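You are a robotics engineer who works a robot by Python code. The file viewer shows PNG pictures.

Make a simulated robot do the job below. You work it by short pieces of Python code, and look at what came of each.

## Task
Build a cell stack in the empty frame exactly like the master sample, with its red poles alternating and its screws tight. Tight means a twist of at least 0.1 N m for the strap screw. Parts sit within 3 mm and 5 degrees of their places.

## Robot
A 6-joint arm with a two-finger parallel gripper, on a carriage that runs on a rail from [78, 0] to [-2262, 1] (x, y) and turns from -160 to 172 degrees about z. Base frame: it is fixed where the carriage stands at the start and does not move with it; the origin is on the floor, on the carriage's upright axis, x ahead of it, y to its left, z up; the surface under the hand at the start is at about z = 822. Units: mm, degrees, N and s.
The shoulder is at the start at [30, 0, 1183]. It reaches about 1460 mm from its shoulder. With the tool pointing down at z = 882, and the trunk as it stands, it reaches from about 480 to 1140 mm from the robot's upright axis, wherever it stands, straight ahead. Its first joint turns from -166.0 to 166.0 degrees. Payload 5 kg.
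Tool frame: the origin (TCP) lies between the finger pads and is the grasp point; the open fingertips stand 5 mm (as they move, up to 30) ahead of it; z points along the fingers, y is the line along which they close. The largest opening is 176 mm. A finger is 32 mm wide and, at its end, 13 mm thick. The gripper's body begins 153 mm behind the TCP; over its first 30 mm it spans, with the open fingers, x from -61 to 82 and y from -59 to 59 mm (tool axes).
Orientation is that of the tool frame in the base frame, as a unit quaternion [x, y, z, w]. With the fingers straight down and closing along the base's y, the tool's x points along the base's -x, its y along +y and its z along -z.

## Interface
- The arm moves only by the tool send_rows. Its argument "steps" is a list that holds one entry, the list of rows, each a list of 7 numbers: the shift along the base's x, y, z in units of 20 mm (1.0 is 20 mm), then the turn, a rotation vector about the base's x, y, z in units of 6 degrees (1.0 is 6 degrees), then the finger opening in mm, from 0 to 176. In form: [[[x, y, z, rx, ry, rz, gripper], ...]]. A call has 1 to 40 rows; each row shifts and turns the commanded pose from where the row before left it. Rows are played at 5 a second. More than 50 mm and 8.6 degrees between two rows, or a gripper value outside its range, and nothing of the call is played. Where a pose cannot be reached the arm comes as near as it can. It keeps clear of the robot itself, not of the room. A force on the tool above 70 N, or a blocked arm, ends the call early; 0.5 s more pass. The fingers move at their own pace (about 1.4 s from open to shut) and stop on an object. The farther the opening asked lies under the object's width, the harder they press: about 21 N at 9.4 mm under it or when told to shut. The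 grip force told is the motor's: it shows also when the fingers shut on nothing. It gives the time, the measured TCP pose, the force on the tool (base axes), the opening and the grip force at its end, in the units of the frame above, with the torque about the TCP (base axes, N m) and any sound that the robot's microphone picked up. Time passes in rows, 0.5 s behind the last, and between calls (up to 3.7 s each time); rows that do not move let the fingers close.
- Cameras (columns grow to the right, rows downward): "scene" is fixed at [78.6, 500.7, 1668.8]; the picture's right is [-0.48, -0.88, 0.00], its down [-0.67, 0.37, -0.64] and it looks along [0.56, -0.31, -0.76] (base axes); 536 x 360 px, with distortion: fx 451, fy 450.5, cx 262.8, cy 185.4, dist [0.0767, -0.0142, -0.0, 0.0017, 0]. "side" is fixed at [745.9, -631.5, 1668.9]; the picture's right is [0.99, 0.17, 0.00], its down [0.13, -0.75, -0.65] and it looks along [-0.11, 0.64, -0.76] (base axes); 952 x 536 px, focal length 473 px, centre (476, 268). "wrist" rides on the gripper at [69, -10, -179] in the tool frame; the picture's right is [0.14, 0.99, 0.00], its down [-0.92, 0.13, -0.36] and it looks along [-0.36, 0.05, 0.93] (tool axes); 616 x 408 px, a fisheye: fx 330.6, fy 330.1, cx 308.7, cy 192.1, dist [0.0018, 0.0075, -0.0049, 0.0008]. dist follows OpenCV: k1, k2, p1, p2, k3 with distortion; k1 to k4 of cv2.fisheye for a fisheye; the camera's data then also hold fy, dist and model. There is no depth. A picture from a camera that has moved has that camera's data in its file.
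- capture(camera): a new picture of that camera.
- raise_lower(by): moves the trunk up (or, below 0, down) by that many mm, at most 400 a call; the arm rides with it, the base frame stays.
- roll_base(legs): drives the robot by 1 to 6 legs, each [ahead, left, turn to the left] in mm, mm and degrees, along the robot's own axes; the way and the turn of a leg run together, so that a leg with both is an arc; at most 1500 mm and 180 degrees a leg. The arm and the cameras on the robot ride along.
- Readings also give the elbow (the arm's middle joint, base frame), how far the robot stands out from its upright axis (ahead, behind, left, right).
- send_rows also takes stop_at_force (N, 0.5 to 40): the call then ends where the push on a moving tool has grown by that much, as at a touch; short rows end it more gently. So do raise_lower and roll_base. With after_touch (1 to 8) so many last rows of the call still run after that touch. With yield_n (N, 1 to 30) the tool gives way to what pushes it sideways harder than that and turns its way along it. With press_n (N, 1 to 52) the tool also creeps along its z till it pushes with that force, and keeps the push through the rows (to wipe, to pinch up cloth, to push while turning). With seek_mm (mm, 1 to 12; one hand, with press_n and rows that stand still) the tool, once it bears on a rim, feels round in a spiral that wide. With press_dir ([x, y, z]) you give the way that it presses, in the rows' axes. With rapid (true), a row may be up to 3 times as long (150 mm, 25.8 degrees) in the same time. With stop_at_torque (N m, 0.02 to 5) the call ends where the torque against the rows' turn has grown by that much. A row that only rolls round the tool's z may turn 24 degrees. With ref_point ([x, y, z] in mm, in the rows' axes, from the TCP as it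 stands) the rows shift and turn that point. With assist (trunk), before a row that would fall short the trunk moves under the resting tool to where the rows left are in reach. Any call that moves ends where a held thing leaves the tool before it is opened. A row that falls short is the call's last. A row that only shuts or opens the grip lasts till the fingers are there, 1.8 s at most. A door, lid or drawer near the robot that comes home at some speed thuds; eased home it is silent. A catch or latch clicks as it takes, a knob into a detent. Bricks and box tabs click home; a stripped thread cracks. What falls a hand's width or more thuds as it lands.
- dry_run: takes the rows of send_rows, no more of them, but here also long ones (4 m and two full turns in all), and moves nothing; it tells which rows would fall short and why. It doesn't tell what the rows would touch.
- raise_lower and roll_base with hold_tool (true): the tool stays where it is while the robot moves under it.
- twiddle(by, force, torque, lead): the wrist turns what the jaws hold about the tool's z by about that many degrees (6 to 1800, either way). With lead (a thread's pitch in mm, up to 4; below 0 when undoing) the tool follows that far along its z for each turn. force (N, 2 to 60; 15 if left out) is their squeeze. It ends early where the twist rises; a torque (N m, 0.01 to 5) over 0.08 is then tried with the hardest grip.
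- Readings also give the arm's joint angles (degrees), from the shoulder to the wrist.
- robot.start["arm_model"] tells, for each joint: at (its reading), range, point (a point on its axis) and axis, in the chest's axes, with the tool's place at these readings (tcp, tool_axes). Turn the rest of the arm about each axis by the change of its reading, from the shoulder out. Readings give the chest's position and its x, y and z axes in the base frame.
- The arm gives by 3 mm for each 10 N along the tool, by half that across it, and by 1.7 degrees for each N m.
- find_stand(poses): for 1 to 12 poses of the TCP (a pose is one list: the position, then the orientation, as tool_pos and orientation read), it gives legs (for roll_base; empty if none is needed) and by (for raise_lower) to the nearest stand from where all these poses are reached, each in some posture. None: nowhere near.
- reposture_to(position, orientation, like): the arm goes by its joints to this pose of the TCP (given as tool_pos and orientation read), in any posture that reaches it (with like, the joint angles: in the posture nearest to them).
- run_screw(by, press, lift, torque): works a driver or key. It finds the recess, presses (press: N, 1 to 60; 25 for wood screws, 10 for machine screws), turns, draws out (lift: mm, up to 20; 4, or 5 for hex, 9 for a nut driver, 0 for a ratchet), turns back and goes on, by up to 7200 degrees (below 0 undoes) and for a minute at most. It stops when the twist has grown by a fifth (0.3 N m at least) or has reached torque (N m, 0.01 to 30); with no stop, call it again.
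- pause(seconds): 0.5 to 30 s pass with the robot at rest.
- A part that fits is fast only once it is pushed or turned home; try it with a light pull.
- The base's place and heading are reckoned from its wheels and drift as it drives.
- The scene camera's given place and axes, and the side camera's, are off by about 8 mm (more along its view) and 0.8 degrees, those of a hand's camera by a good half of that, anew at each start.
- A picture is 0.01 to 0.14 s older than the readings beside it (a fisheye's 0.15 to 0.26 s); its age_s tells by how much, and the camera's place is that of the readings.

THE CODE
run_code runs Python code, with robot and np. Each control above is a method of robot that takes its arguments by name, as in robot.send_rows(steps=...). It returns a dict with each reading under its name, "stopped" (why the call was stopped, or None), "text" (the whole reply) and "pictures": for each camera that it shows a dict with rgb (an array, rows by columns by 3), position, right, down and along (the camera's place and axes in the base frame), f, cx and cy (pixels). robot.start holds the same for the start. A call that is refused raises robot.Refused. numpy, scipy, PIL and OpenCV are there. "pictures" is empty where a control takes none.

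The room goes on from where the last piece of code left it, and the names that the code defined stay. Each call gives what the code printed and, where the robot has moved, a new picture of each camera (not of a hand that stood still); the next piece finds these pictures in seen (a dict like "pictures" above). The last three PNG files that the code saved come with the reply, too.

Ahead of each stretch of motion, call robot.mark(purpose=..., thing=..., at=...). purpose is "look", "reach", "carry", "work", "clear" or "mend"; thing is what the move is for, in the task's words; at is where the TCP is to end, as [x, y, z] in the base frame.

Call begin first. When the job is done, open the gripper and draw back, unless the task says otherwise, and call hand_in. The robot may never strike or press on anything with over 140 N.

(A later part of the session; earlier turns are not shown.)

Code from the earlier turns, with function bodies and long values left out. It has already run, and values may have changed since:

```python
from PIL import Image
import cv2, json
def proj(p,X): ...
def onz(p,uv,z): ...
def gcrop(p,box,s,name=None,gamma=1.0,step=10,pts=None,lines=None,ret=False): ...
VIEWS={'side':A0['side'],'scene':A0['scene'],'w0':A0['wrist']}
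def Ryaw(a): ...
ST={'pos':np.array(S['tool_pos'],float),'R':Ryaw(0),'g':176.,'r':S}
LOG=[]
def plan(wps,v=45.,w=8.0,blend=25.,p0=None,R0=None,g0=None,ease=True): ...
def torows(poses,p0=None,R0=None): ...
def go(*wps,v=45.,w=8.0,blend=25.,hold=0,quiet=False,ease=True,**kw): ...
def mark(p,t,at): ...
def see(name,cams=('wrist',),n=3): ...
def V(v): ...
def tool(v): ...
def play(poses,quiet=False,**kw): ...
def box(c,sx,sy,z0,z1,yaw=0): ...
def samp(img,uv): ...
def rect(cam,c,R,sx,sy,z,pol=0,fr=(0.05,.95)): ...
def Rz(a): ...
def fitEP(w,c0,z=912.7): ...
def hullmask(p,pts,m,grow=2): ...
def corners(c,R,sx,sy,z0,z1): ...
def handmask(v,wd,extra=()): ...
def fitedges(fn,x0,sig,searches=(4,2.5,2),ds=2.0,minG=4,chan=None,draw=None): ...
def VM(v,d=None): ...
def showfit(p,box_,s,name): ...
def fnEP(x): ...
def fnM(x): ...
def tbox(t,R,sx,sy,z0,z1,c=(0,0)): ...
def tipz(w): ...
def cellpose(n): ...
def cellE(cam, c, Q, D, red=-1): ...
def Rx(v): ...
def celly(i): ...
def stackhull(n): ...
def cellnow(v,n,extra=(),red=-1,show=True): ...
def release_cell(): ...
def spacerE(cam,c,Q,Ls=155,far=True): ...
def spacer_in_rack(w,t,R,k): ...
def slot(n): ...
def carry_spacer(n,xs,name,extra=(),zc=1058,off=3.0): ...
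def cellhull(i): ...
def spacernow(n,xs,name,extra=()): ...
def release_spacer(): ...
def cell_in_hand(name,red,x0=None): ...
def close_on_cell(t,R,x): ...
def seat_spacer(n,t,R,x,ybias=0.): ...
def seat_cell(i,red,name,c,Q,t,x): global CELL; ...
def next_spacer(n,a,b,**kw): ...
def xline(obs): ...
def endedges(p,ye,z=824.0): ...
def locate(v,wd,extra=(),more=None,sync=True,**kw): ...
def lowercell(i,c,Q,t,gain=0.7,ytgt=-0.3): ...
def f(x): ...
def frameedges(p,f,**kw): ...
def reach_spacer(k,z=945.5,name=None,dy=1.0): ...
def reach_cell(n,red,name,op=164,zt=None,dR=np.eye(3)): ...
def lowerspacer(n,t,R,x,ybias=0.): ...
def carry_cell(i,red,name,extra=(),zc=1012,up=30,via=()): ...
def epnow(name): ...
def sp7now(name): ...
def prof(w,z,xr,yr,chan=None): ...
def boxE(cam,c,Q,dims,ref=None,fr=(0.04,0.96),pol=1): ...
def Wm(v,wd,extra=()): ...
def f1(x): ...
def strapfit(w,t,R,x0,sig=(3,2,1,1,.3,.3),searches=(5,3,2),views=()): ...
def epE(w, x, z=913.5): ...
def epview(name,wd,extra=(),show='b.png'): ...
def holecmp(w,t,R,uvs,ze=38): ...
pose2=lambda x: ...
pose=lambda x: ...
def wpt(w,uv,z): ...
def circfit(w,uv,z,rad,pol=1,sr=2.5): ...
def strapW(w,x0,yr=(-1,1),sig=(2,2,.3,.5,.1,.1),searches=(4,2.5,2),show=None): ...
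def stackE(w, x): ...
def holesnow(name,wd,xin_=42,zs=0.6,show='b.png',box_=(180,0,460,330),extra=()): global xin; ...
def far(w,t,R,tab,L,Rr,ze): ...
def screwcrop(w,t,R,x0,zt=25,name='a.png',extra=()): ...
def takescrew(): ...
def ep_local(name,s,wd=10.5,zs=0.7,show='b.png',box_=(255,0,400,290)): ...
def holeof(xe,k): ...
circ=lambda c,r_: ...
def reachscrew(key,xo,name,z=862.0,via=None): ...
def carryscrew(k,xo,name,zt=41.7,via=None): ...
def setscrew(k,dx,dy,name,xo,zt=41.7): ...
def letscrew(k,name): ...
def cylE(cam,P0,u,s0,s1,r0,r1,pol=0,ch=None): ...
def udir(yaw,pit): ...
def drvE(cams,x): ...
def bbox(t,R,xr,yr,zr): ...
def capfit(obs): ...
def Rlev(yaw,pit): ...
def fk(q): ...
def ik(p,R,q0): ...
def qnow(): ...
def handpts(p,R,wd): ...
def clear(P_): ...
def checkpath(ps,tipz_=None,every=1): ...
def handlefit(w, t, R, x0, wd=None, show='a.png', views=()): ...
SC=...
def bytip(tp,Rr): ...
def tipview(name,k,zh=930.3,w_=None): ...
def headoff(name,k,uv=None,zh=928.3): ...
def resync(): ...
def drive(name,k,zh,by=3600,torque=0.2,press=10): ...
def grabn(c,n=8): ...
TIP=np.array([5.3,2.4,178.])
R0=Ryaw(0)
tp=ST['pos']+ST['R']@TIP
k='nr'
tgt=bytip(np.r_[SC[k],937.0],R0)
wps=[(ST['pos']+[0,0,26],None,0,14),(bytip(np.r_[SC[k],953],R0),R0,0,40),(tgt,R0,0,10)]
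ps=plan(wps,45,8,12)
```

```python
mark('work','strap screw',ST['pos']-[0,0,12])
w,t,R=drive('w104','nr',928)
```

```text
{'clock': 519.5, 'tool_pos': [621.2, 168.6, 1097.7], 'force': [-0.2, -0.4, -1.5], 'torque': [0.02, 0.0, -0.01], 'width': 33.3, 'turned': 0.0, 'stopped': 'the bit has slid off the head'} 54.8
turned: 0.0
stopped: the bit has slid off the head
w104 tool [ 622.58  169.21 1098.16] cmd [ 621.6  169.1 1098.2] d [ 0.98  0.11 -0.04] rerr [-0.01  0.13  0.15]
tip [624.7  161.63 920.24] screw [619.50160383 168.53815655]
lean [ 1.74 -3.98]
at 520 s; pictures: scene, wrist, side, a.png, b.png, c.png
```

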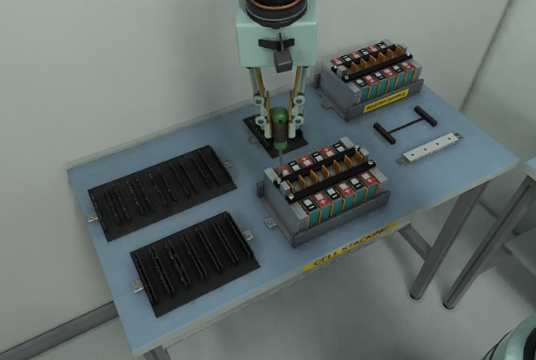

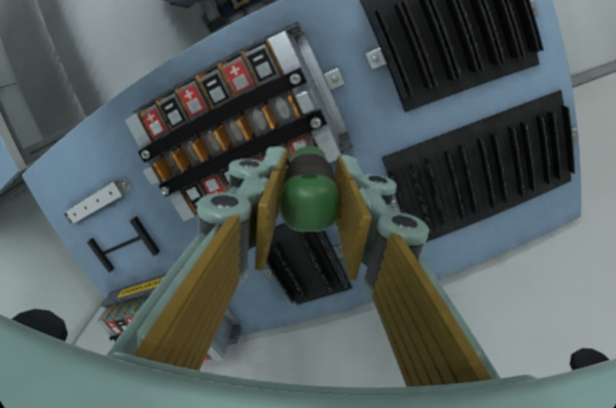

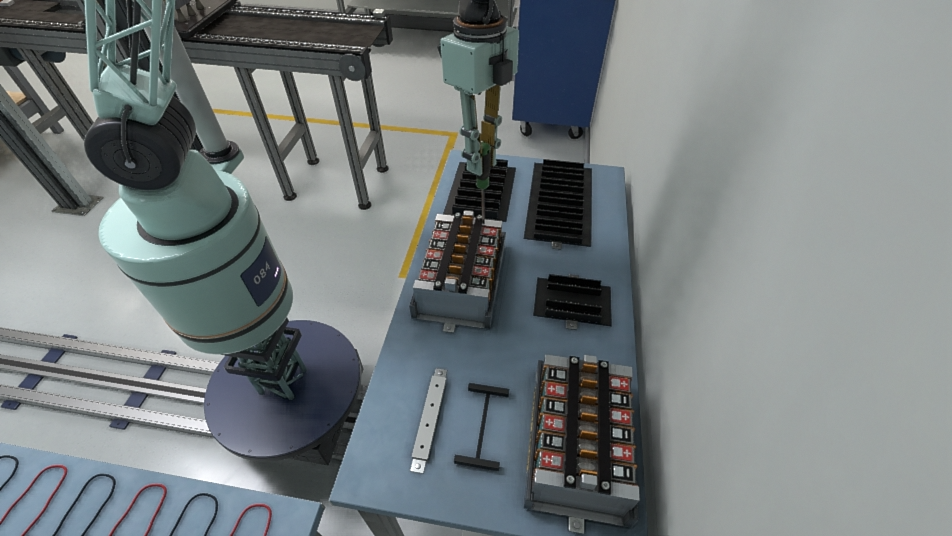

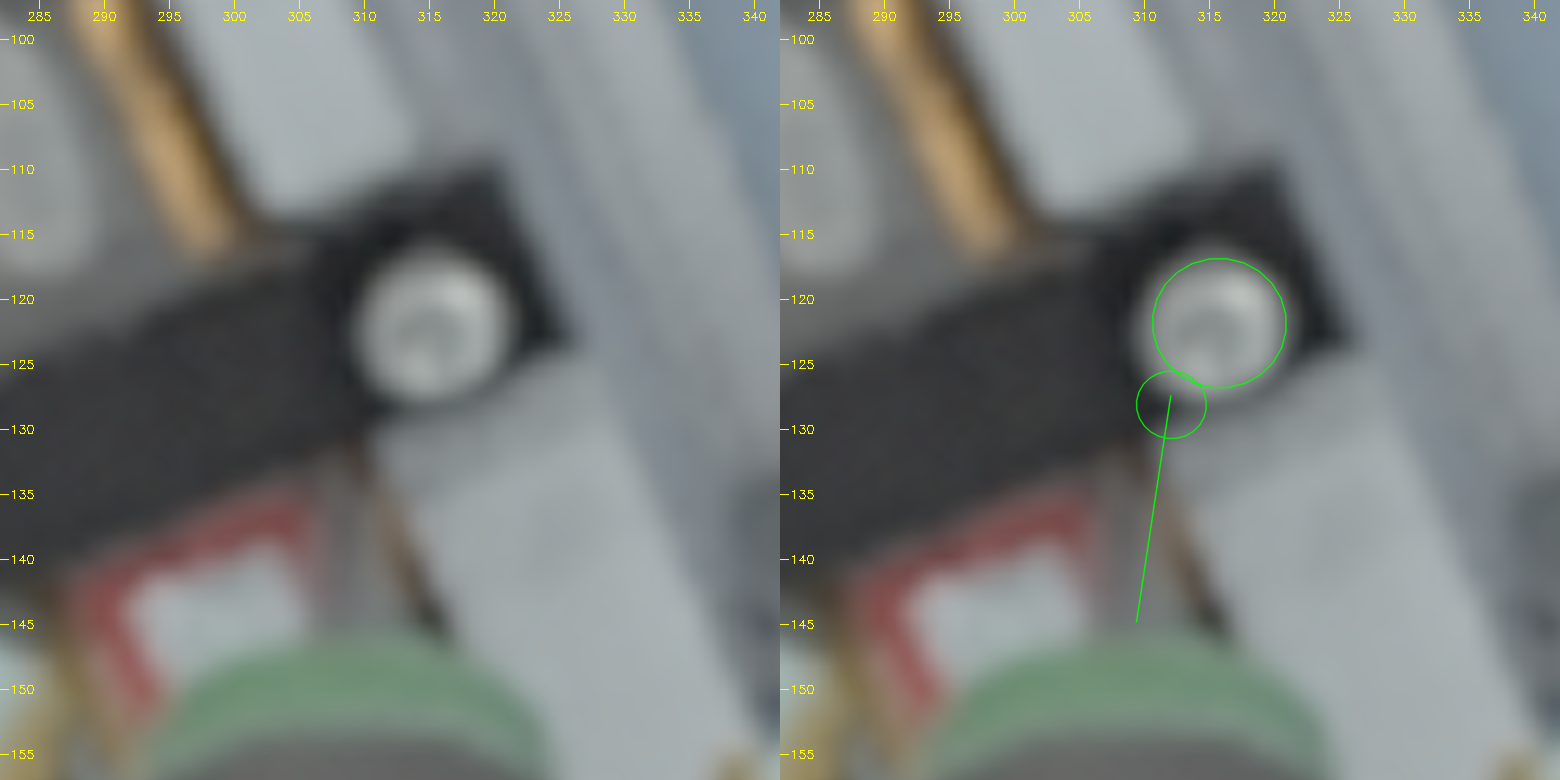

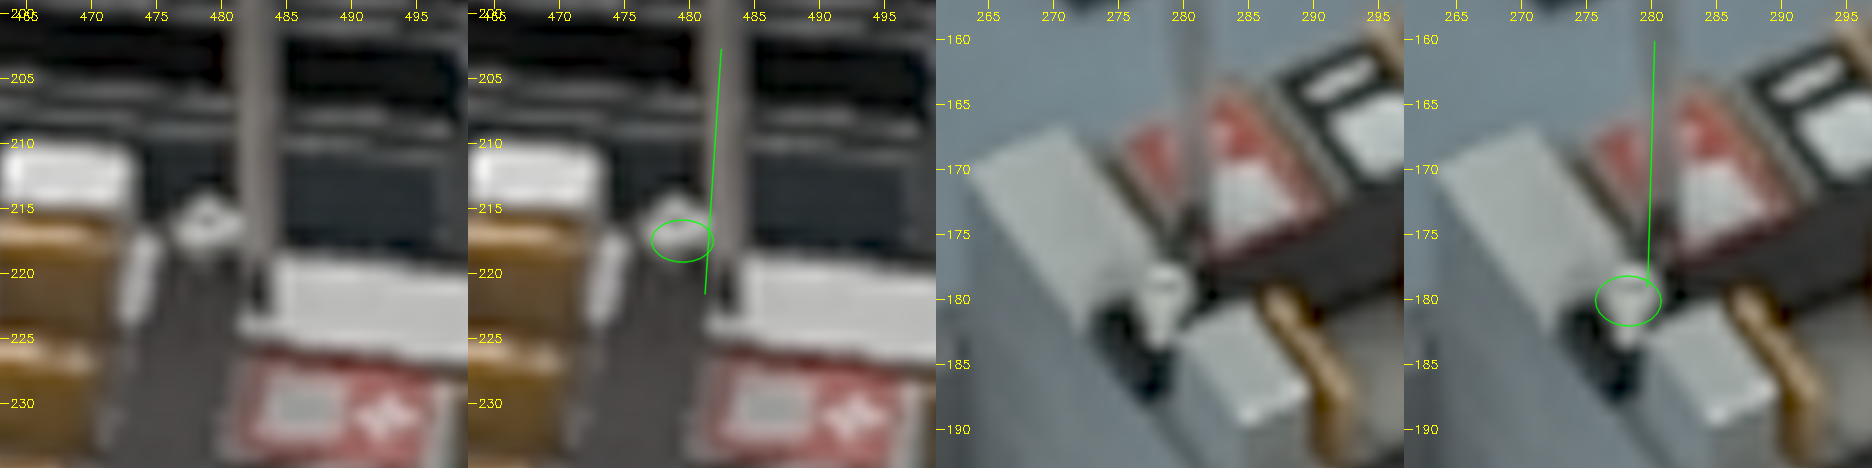

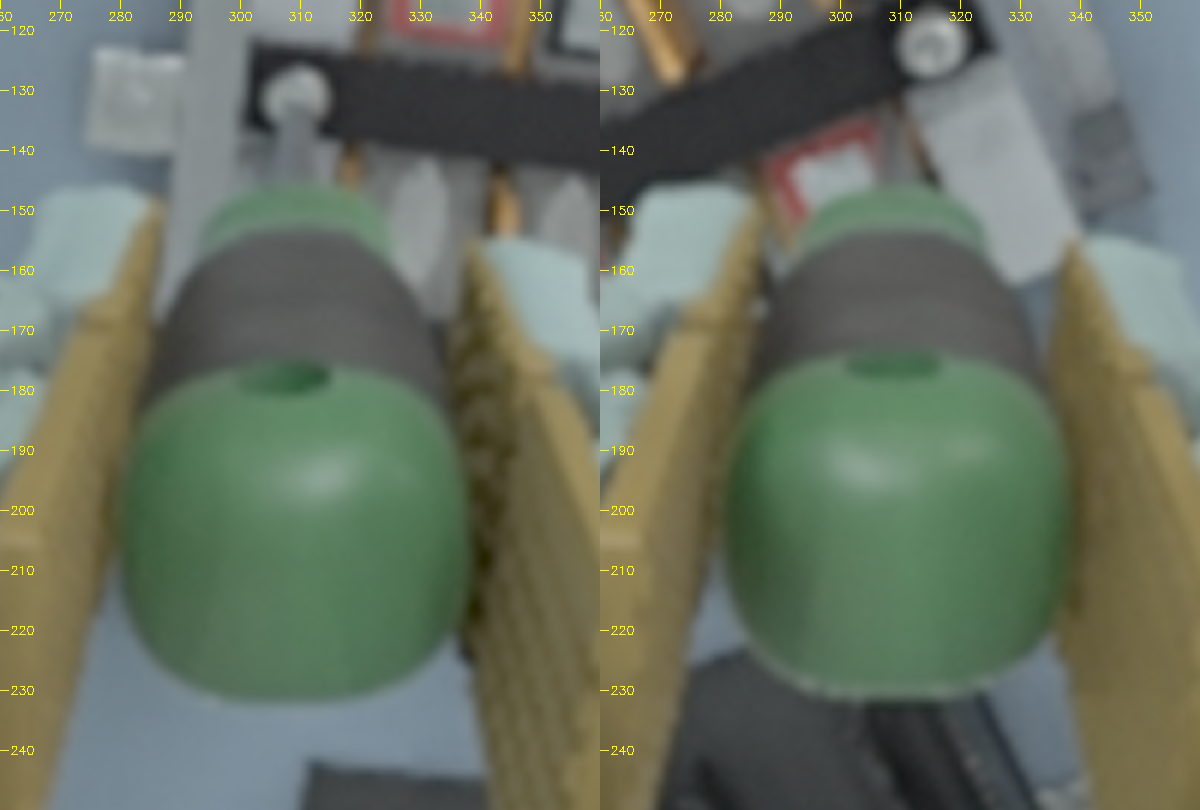

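```python
print(ST['r']['text'])
w,t,R=see('w105',('wrist','scene','side'),n=6)
x=handlefit(w,t,R,[-1.5,-0.5,178,0,0.5],views=(V('side105'),V('scene105')))
Image.fromarray(np.hstack([gcrop(V(n),(280,105,340,240),7,None,0.6,step=10,ret=True) for n in ('w98','w103','w105')])).save('c.png')
ims=[]
for cn in ('side','scene'):
    for nm in ('103','105'):
        cm=V(cn+nm); q=proj(cm,np.r_[SC['nr'],930]); bx=(int(q[0])-22,int(q[1])-75,int(q[0])+22,int(q[1])+20)
        ims.append(gcrop(cm,bx,9,None,0.6,ret=True,step=10))
Image.fromarray(np.hstack(ims)).save('b.png')
```

```text
clock: 519.5
tool_pos: [621.2, 168.6, 1097.7]
orientation: [0.269, 0.962, -0.029, 0.025]
force: [-0.2, -0.4, -1.5]
torque: [0.02, 0.0, -0.01]
width: 33.3
gripper_force: 19.5
joint angles: [-18.3, 21.7, 0.0, 119.6, -6.9, 38.4, 54.8]
elbow: [295.9, 88.8, 1769.9]
trunk travel left (down, up): [-150.0, 200.0]
robot x, y, heading: [-1.3, 0.7, -0.1]
stands out: [681.0, 2492.0, 346.0, 247.0]
chest position: [-0.2, -0.9, 1183.4]
chest axes: [[1.0, 0.0, -0.0001], [0.0, 1.0, 0.0], [0.0001, 0.0, 1.0]]
turned: 0.0
stopped: the bit has slid off the head
w105 tool [ 622.58  169.21 1098.16] cmd [ 621.6  169.1 1098.2] d [ 0.98  0.11 -0.04] rerr [-0.01  0.13  0.15]
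driver in tool [ -1.57   0.47 178.     0.    -5.26  -0.21] [(3, -1.6), (4, 1.65), (0, None), (1, -0.04), (0, None), (0, None), (2, -0.66), (2, 0.03), (25, -0.06), (25, 0.03), (0, None), (0, None), (0, None), (2, 0.43), (9, -0.14), (11, -0.02), (2, 0.4), (0, None)]
at 520 s; pictures: a.png, c.png, b.png
```

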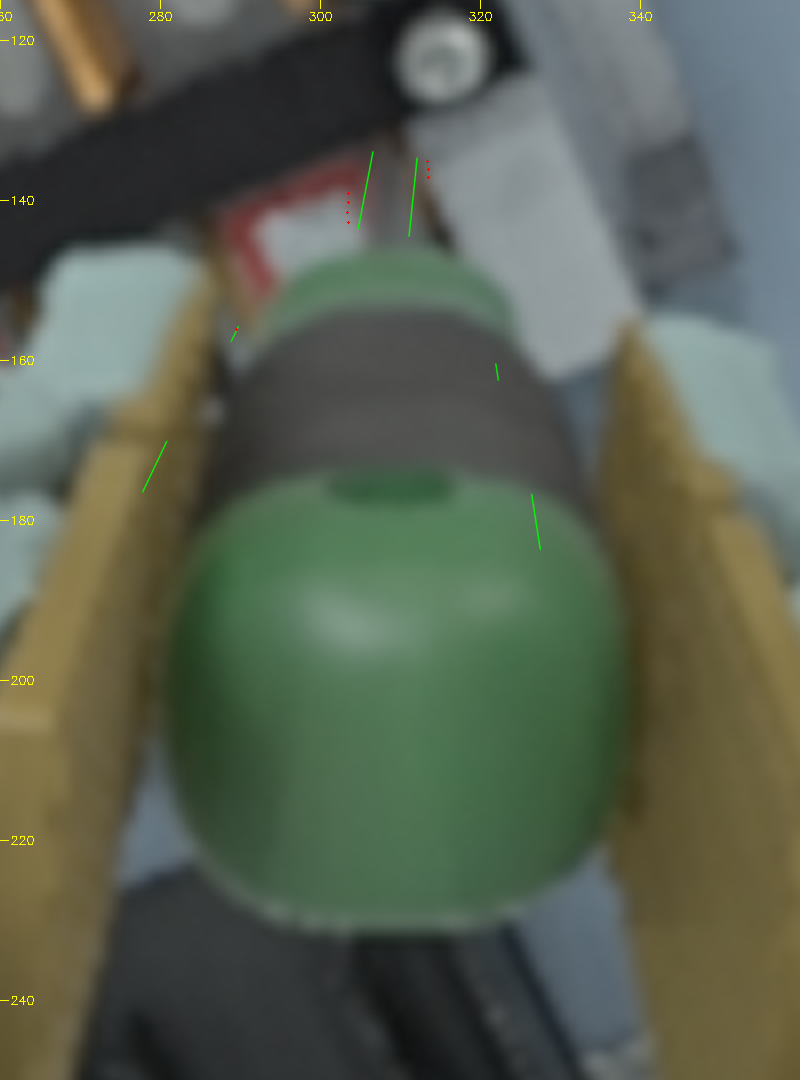

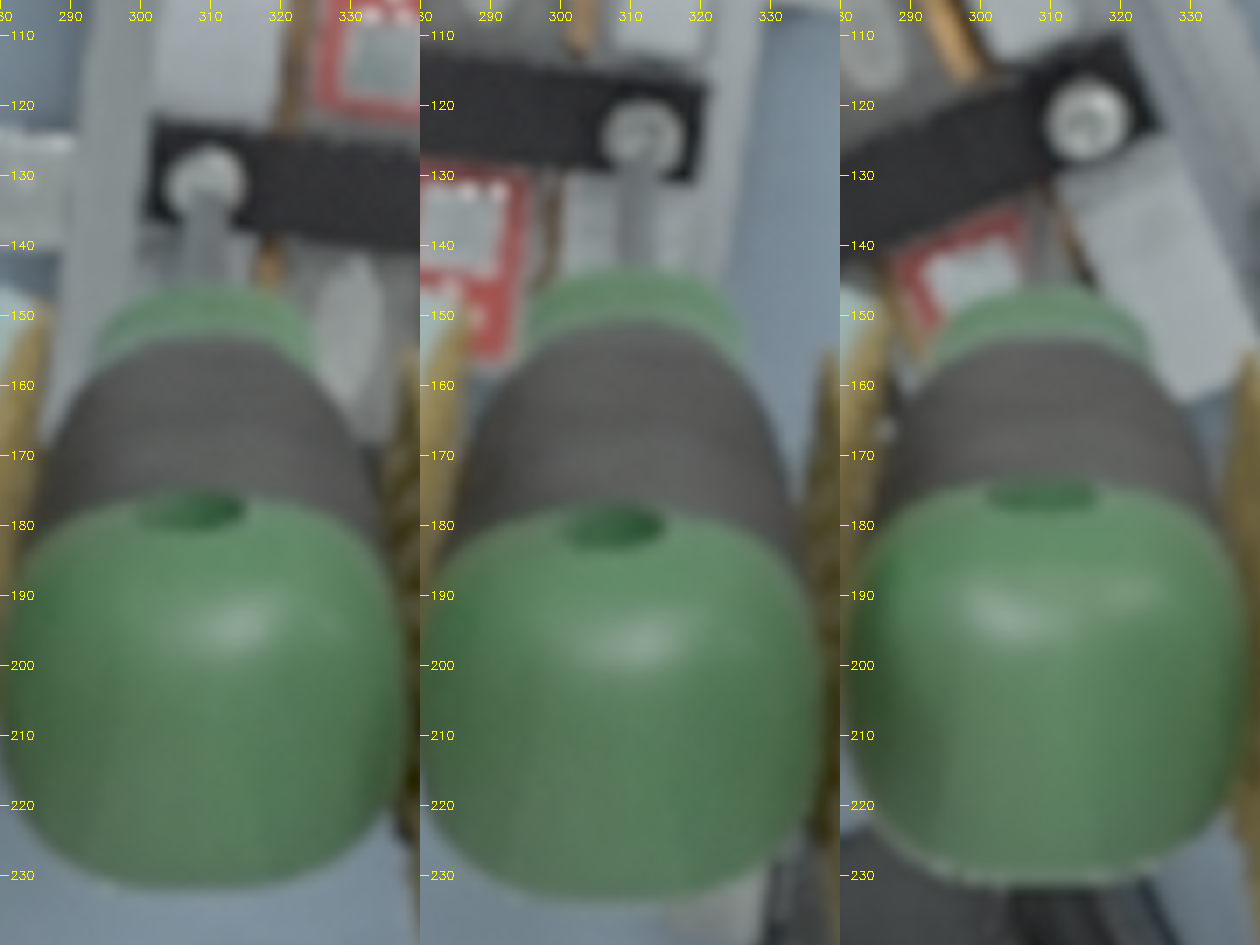

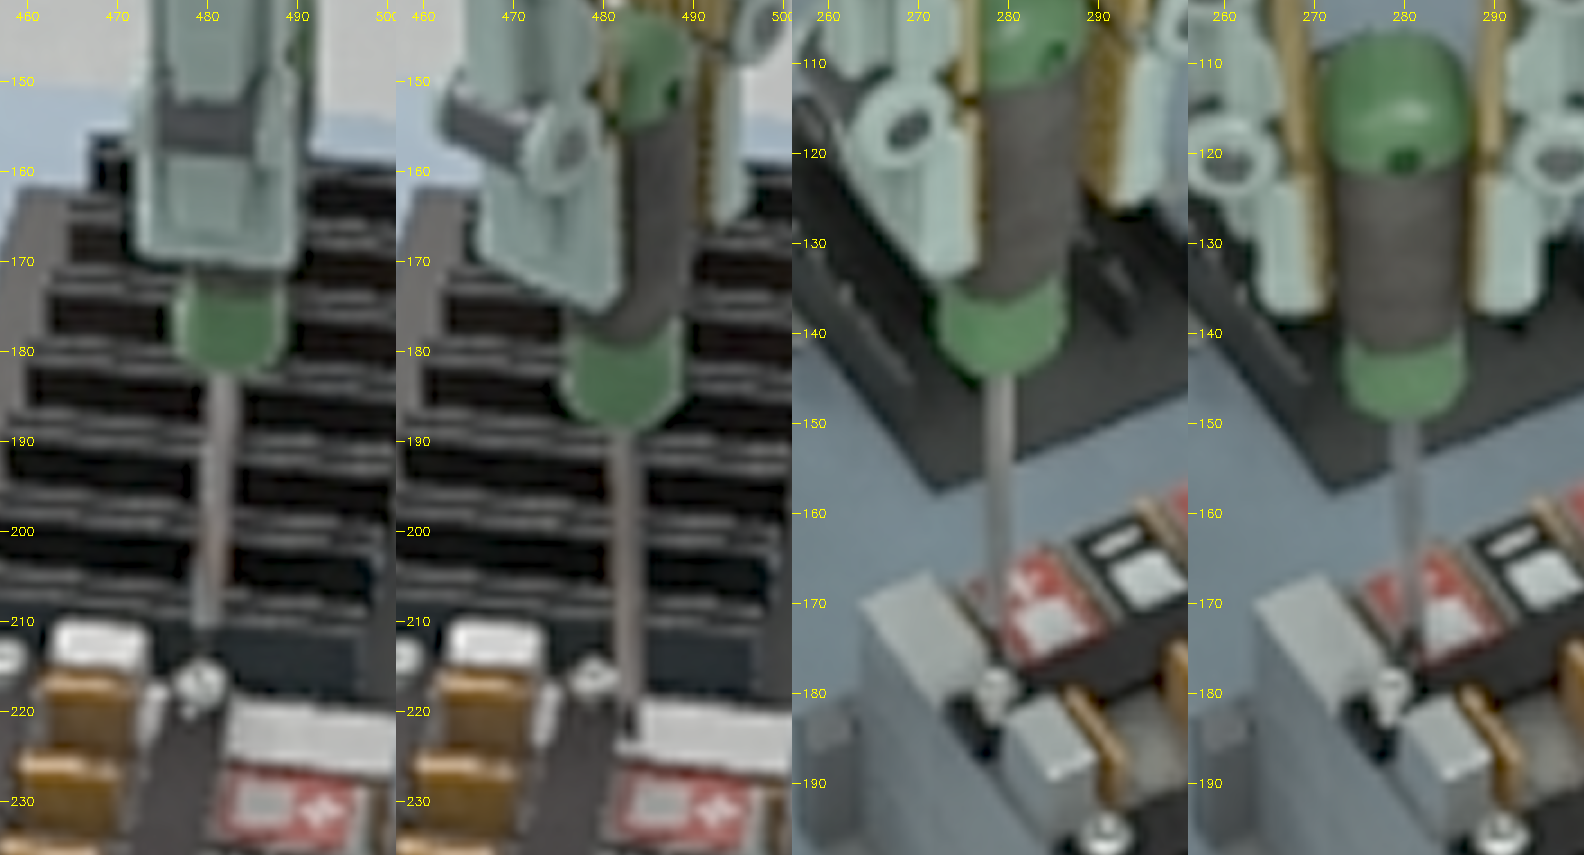

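```python
def ortho(p,c,z,half=22,s=14,gamma=0.6):
    n=int(2*half*s); gx,gy=np.meshgrid(np.linspace(c[0]-half,c[0]+half,n),np.linspace(c[1]+half,c[1]-half,n))
    q=proj(p,np.c_[gx.ravel(),gy.ravel(),np.full(gx.size,z)]).astype(np.float32)
    src=p.get('fl',p['rgb']).astype(np.float32)
    im=cv2.remap(src,q[:,0].reshape(n,n),q[:,1].reshape(n,n),cv2.INTER_CUBIC)
    im=(np.clip(im/255,0,1)**gamma*255).astype(np.uint8)
    cv2.circle(im,(n//2,n//2),int(6*s),(0,255,0),1,cv2.LINE_AA); cv2.drawMarker(im,(n//2,n//2),(0,255,0),cv2.MARKER_CROSS,10,1)
    return im
rows=[]
for nm in ('w103','w105'):
    rows.append(np.hstack([ortho(V(nm),SC[k_],z_,18,10) for k_ in ('nr','nl') for z_ in (928.3,919.5)]))
Image.fromarray(np.vstack(rows)).save('a.png')
for nm in ('w103','w105'):
    w_=V(nm); w_['mask']=None
    for k_ in ('nr','nl'):
        uv=proj(w_,np.r_[SC[k_],928.3]); x=circfit(w_,uv,928.3,6.0,pol=-1,sr=3); print(nm,k_,x.round(2),(x[:2]-SC[k_]).round(2))
ims=[]
for cn in ('side','scene'):
    row=[]
    for nm in ('102','103','105'):
        cm=V(cn+nm); q=proj(cm,np.r_[(SC['nr']+SC['nl'])/2,926]); bx=(int(q[0])-24,int(q[1])-20,int(q[0])+24,int(q[1])+20)
        row.append(gcrop(cm,bx,12,None,0.6,ret=True,step=5))
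    ims.append(np.hstack(row))
Image.fromarray(np.vstack(ims)).save('b.png')
```

```text
w103 nr [618.79 167.02   5.95] [-0.71 -1.51]
w103 nl [567.28 167.     5.7 ] [-0.22 -1.54]
w105 nr [619.4  168.09   5.64] [-0.1  -0.45]
w105 nl [567.88 167.68   5.68] [ 0.38 -0.85]
at 520 s; pictures: a.png, b.png
```

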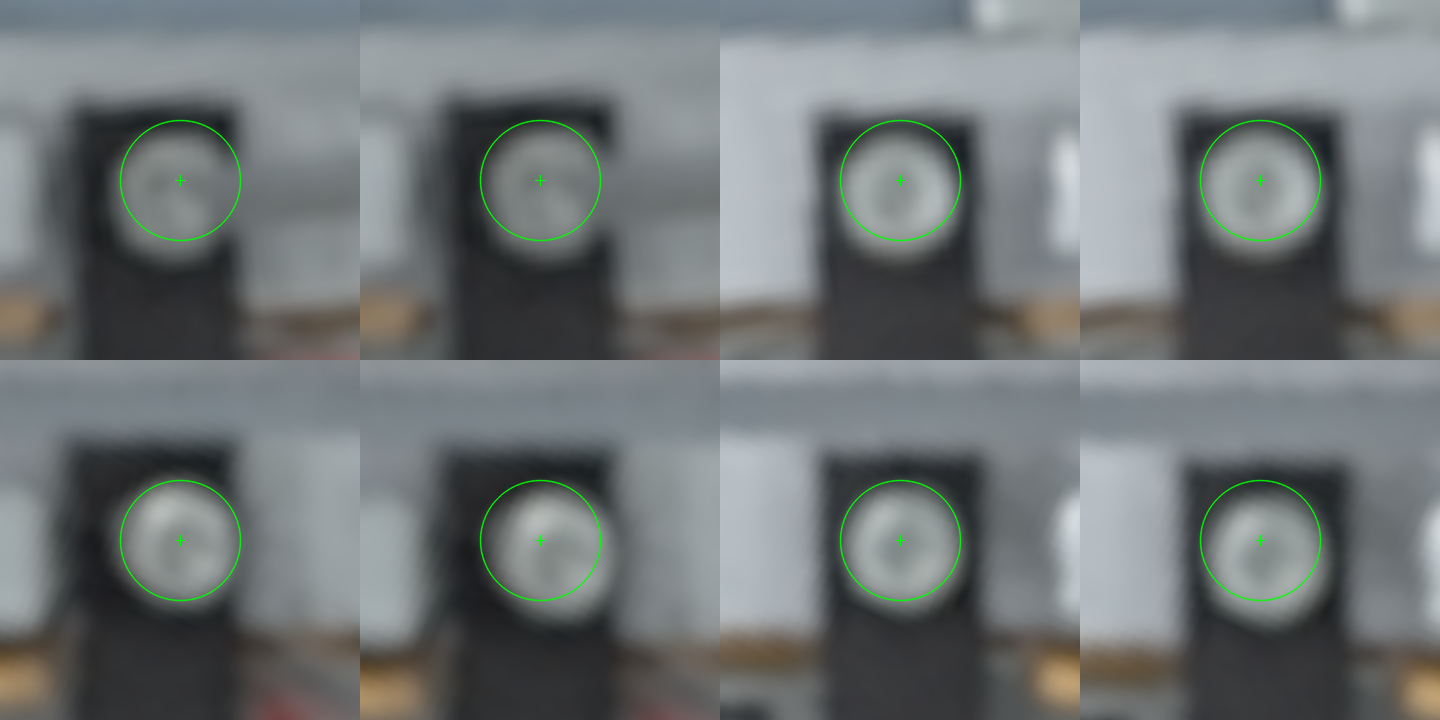

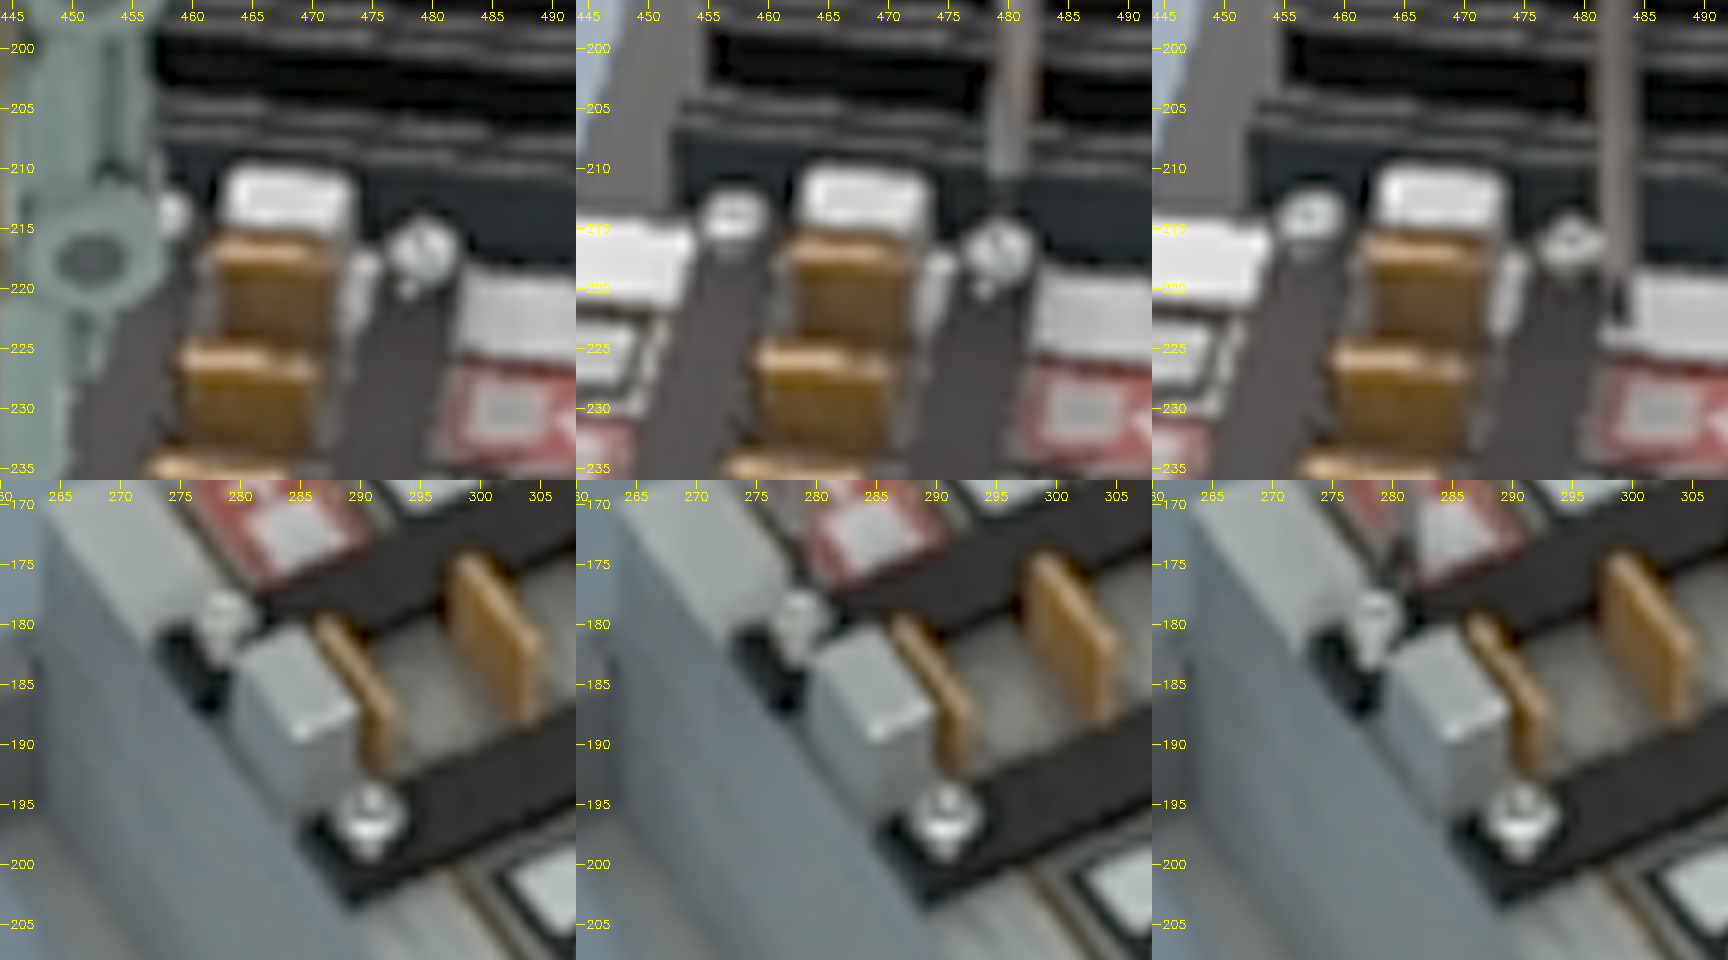

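```python
TIP=np.array([-1.2,-0.6,178.])
print('tip now',(t+R@TIP).round(1))
k='nr'; tgt=bytip(np.r_[SC[k]+[-0.6,0.3],936.3],R0)
mark('mend','strap screw',tgt)
up=ST['pos']+[0,0,19]
r=go((up,None,0,10),(bytip(np.r_[SC[k]+[-0.6,0.3],941],R0),R0,0,10),(tgt,R0,0,5),w=7,blend=3,hold=3)
w,t,R=see('w106',('wrist','scene','side'),n=5); tipview('w106',k); 
try: d=headoff('w106',k)
except Exception as e: print(e)
Image.fromarray(np.hstack([gcrop(V(n),(280,105,340,240),7,None,0.6,step=10,ret=True) for n in ('w98','w103','w106')])).save('c.png')
```

```text
tip now [628.7 155.7 920.8]
 t 522.0 pos [ 616.1  170.3 1115. ] err [-1.6  0.9  0.7] rerr [ 0.11 -0.11  0.  ] F [0.9, -0.6, -1.0] T [-0.05, -0.01, 0.01] w 33.3 gf 19.2 stop None {}
w106 tool [ 616.08  169.71 1116.11] cmd [ 617.7   169.44 1114.3 ] d [-1.62  0.28  1.81] rerr [-0.1  -0.19  0.01]
tip [617.86 168.81 938.12] screw [619.50160383 168.53815655]
head [619.5  168.54   5.8 ] px [308.2 132.5] head-tip [ 1.64 -0.28 -7.82]
at 522 s; pictures: scene, wrist, side, a.png, b.png, c.png
```

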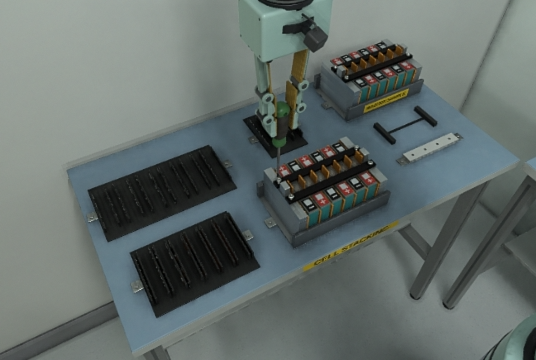

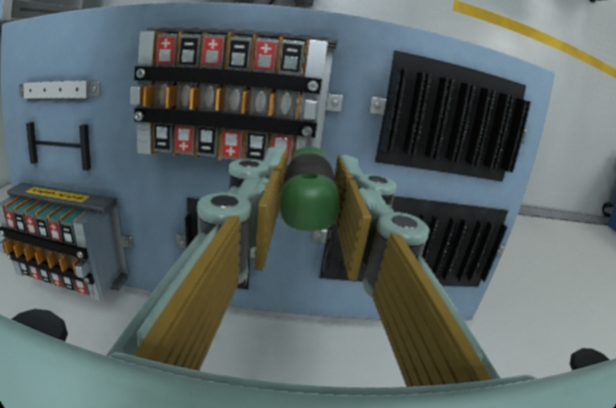

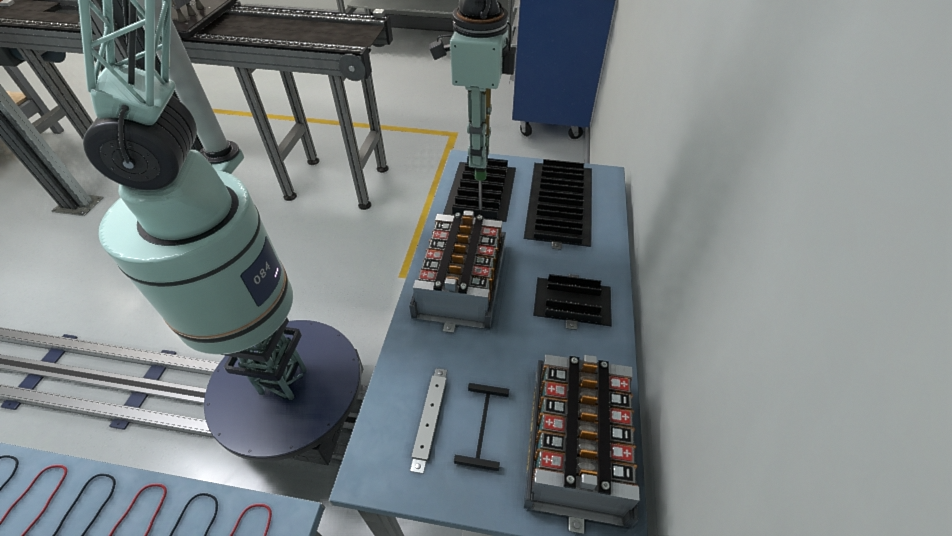

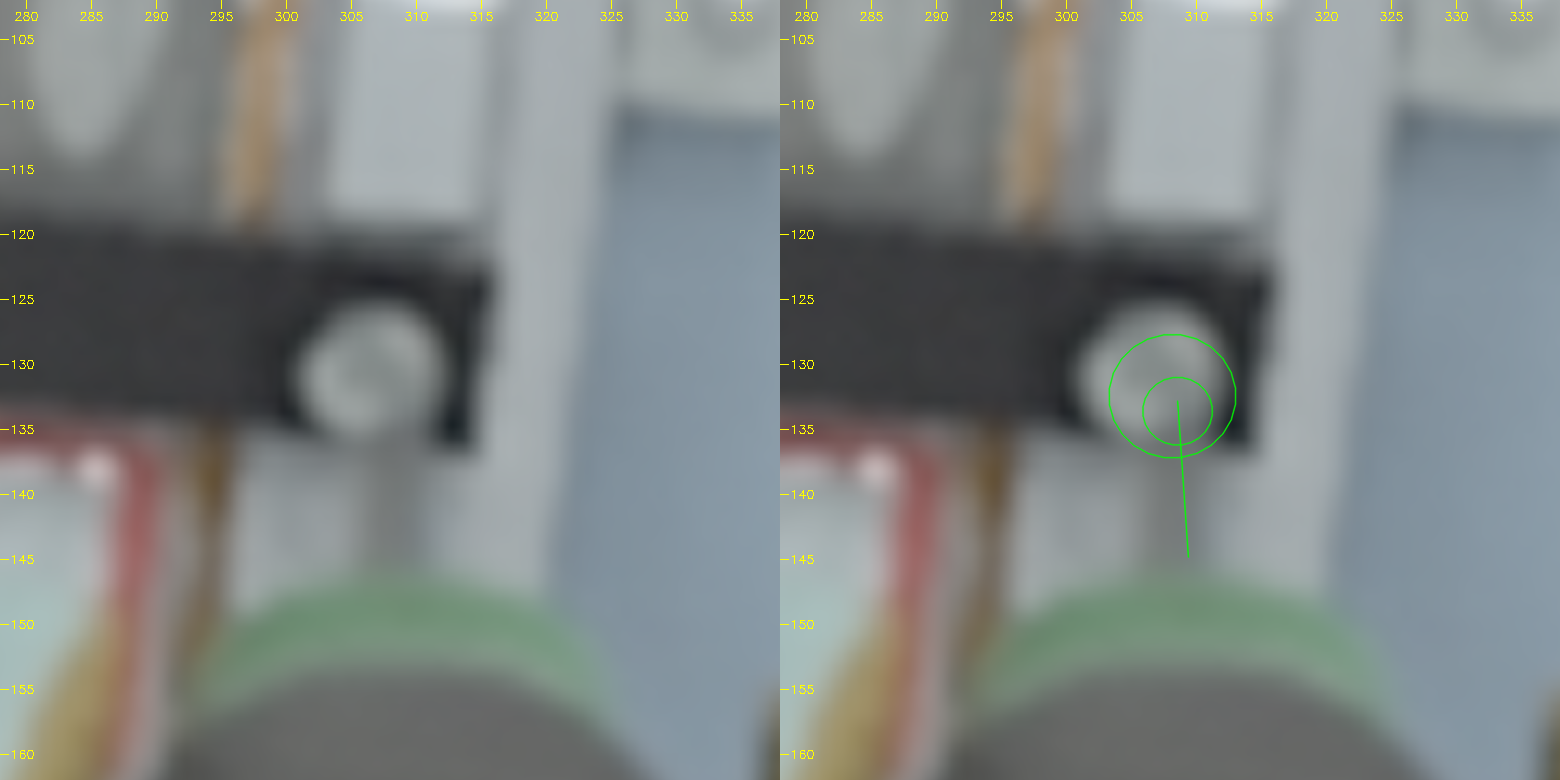

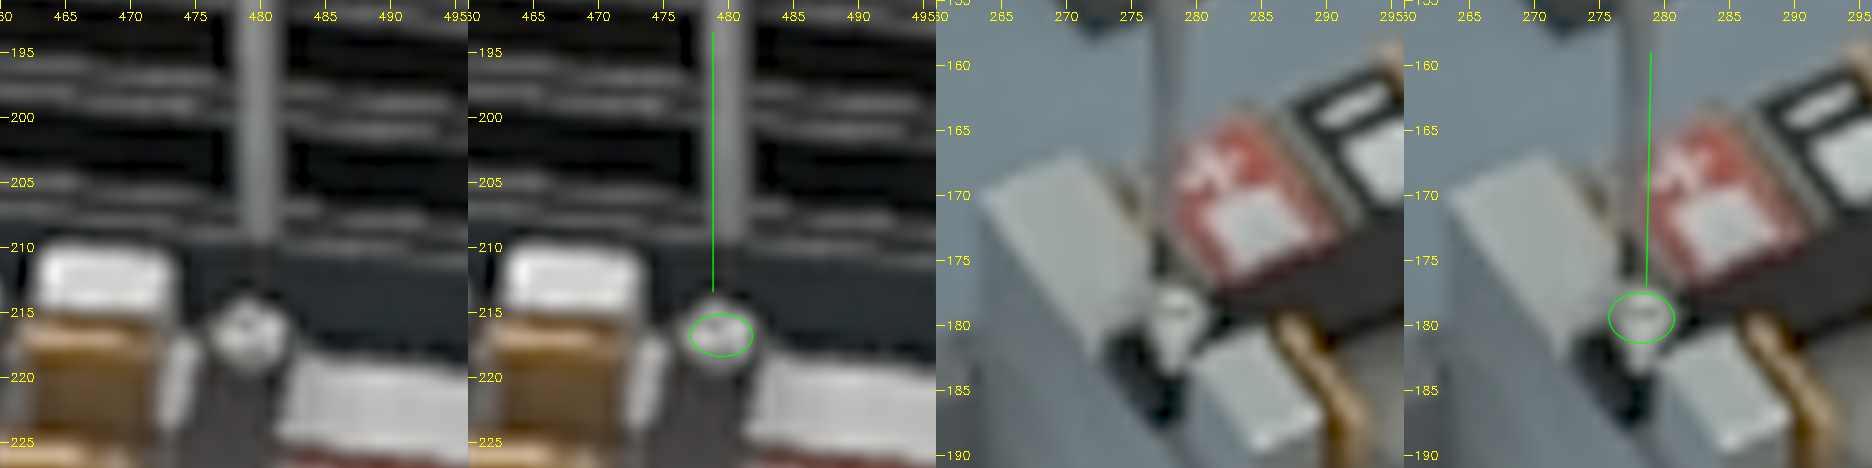

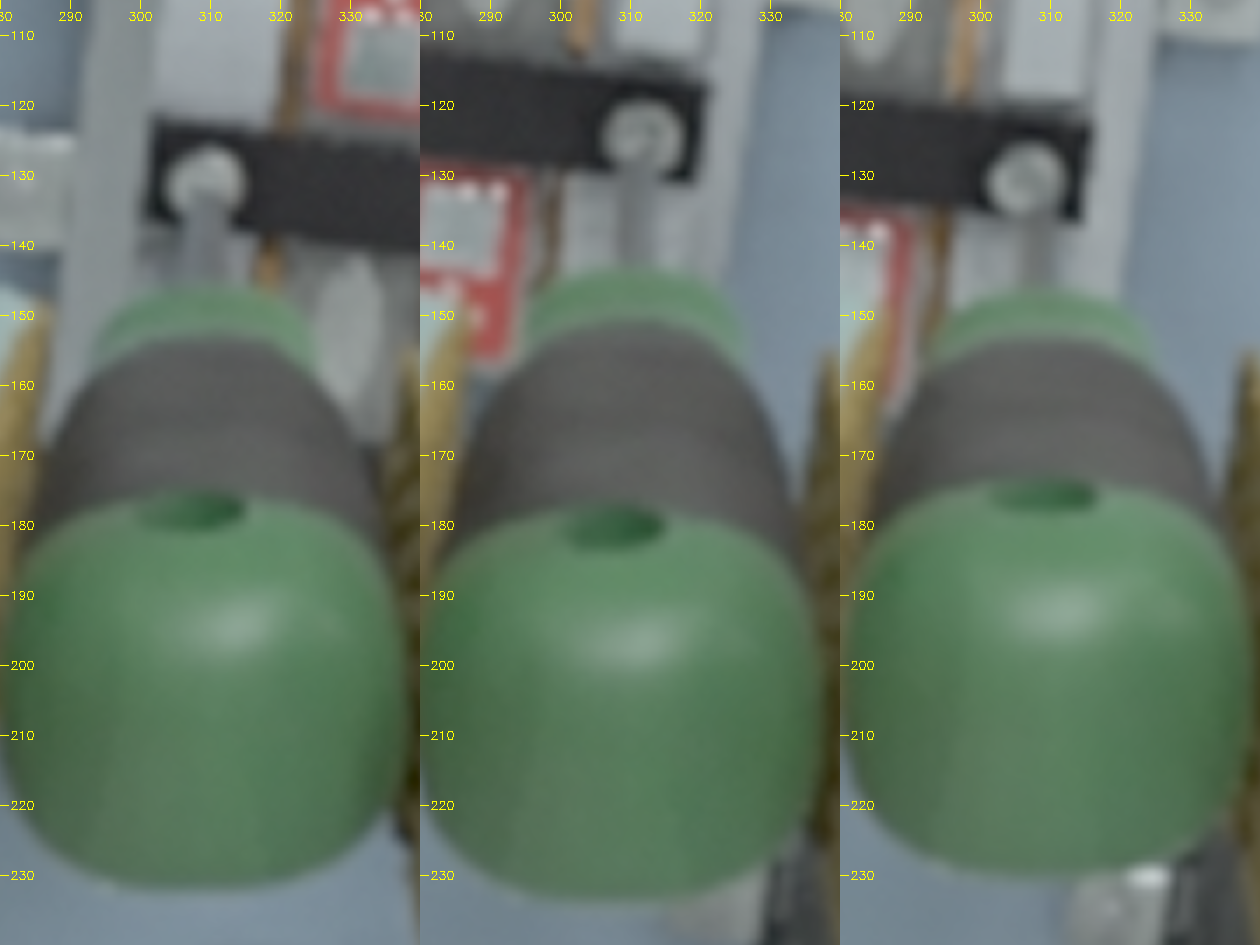

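```python
from scipy.ndimage import map_coordinates
def gray(p): return p.get('fl',p['rgb']).astype(float).mean(2)
def shaftline(p,rows,u0,hw=3.0):
    g=gray(p); out=[]
    for v in rows:
        us=np.arange(-hw-1.5,hw+1.51,0.1)+u0(v); pr=map_coordinates(g,[np.full_like(us,v),us],order=3)
        d=np.gradient(pr); m=len(us)//2
        i=np.argmax(np.abs(d[:m-3])); j=m+3+np.argmax(np.abs(d[m+3:])); out.append((v,(us[i]+us[j])/2,us[j]-us[i]))
    return np.array(out)
for nm,k_ in (('98','fl'),('103','nr'),('106','nr')):
    t_,R_=tool('w'+nm); T_={'98':[-0.3,0.4,178],'103':[5.3,2.4,178],'106':[-1.2,-0.6,178]}[nm]
    for cn in ('side','scene'):
        cm=V(cn+nm); a=proj(cm,t_+R_@T_); b=proj(cm,t_+R_@(np.array(T_)*85/178))
        u0=lambda v:a[0]+(b[0]-a[0])*(v-a[1])/(b[1]-a[1])
        L=shaftline(cm,np.arange(int(b[1])+2,int(a[1])-5),u0); ok=np.abs(L[:,2]-np.median(L[:,2]))<0.5
        res=L[ok,1]-u0(L[ok,0]); print(nm,cn,'n',ok.sum(),'wd',np.median(L[:,2]).round(2),'shaft minus model',np.median(res).round(2),'sd',res.std().round(2),'model tip px',a.round(2),'screw px',proj(cm,np.r_[SC[k_],928.3]).round(2),'tip foot px',proj(cm,np.r_[(t_+R_@T_)[:2],928.3]).round(2))
ims=[]
for cn in ('side','scene'):
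    row=[]
    for nm in ('103','106'):
        cm=V(cn+nm); q=proj(cm,np.r_[SC['nr'],928.3]); bx=(int(q[0])-8,int(q[1])-16,int(q[0])+8,int(q[1])+8)
        row.append(gcrop(cm,bx,26,None,0.8,ret=True,step=2,pts=[q]))
    ims.append(np.hstack(row))
Image.fromarray(np.hstack(ims)).save('b.png')
w=V('w106'); t,R=tool('w106'); print('head by wrist',onz(w,[306.7,130.6],928.3),'tip',t+R@TIP)
L=shaftline(w,np.arange(137,146),lambda v:308.4,3.5); print(L.round(2))
for nm,u_ in (('w98',309.2),('w103',311),('w102',311)): print(nm,shaftline(V(nm),np.arange(137,143),lambda v:u_,3.5).round(2).tolist())
```

```text
98 side n 9 wd 3.4 shaft minus model 1.05 sd 0.29 model tip px [437.27 280.08] screw px [437.74 282.02] tip foot px [437.49 282.32]
98 scene n 7 wd 2.4 shaft minus model -0.9 sd 0.35 model tip px [371.22 158.76] screw px [370.23 160.97] tip foot px [370.64 160.93]
103 side n 20 wd 3.1 shaft minus model 0.22 sd 0.29 model tip px [479.76 214.51] screw px [479.48 216.77] tip foot px [479.74 217.2 ]
103 scene n 16 wd 3.0 shaft minus model -0.35 sd 0.11 model tip px [278.68 176.46] screw px [278.24 179.43] tip foot px [278.59 178.94]
106 side n 24 wd 2.7 shaft minus model 0.95 sd 0.13 model tip px [478.81 213.43] screw px [479.48 216.77] tip foot px [478.79 216.61]
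106 scene n 7 wd 3.0 shaft minus model -1.2 sd 0.81 model tip px [278.61 177.04] screw px [278.24 179.43] tip foot px [278.51 179.98]
head by wrist [617.58453412 166.65502147 928.3       ] tip [617.86408232 168.81344359 938.11688055]
[[137.   309.8    7.2 ]
 [138.   309.85   7.1 ]
 [139.   309.75   7.3 ]
 [140.   308.35   4.5 ]
 [141.   308.4    4.8 ]
 [142.   308.3    5.4 ]
 [143.   308.15   5.7 ]
 [144.   308.1    6.4 ]
 [145.   308.35   6.3 ]]
w98 [[137.0, 309.4, 6.4], [138.0, 309.5, 6.2], [139.0, 310.3, 7.8], [140.0, 309.15, 5.7], [141.0, 309.2, 6.2], [142.0, 309.3, 6.2]]
w103 [[137.0, 310.8, 5.8], [138.0, 310.85, 5.7], [139.0, 310.75, 5.9], [140.0, 310.65, 5.9], [141.0, 310.85, 5.7], [142.0, 310.9, 6.0]]
w102 [[137.0, 312.25, 6.1], [138.0, 311.45, 5.5], [139.0, 310.8, 6.0], [140.0, 311.1, 5.2], [141.0, 312.15, 3.1], [142.0, 311.15, 5.1]]
at 522 s; pictures: b.png
```

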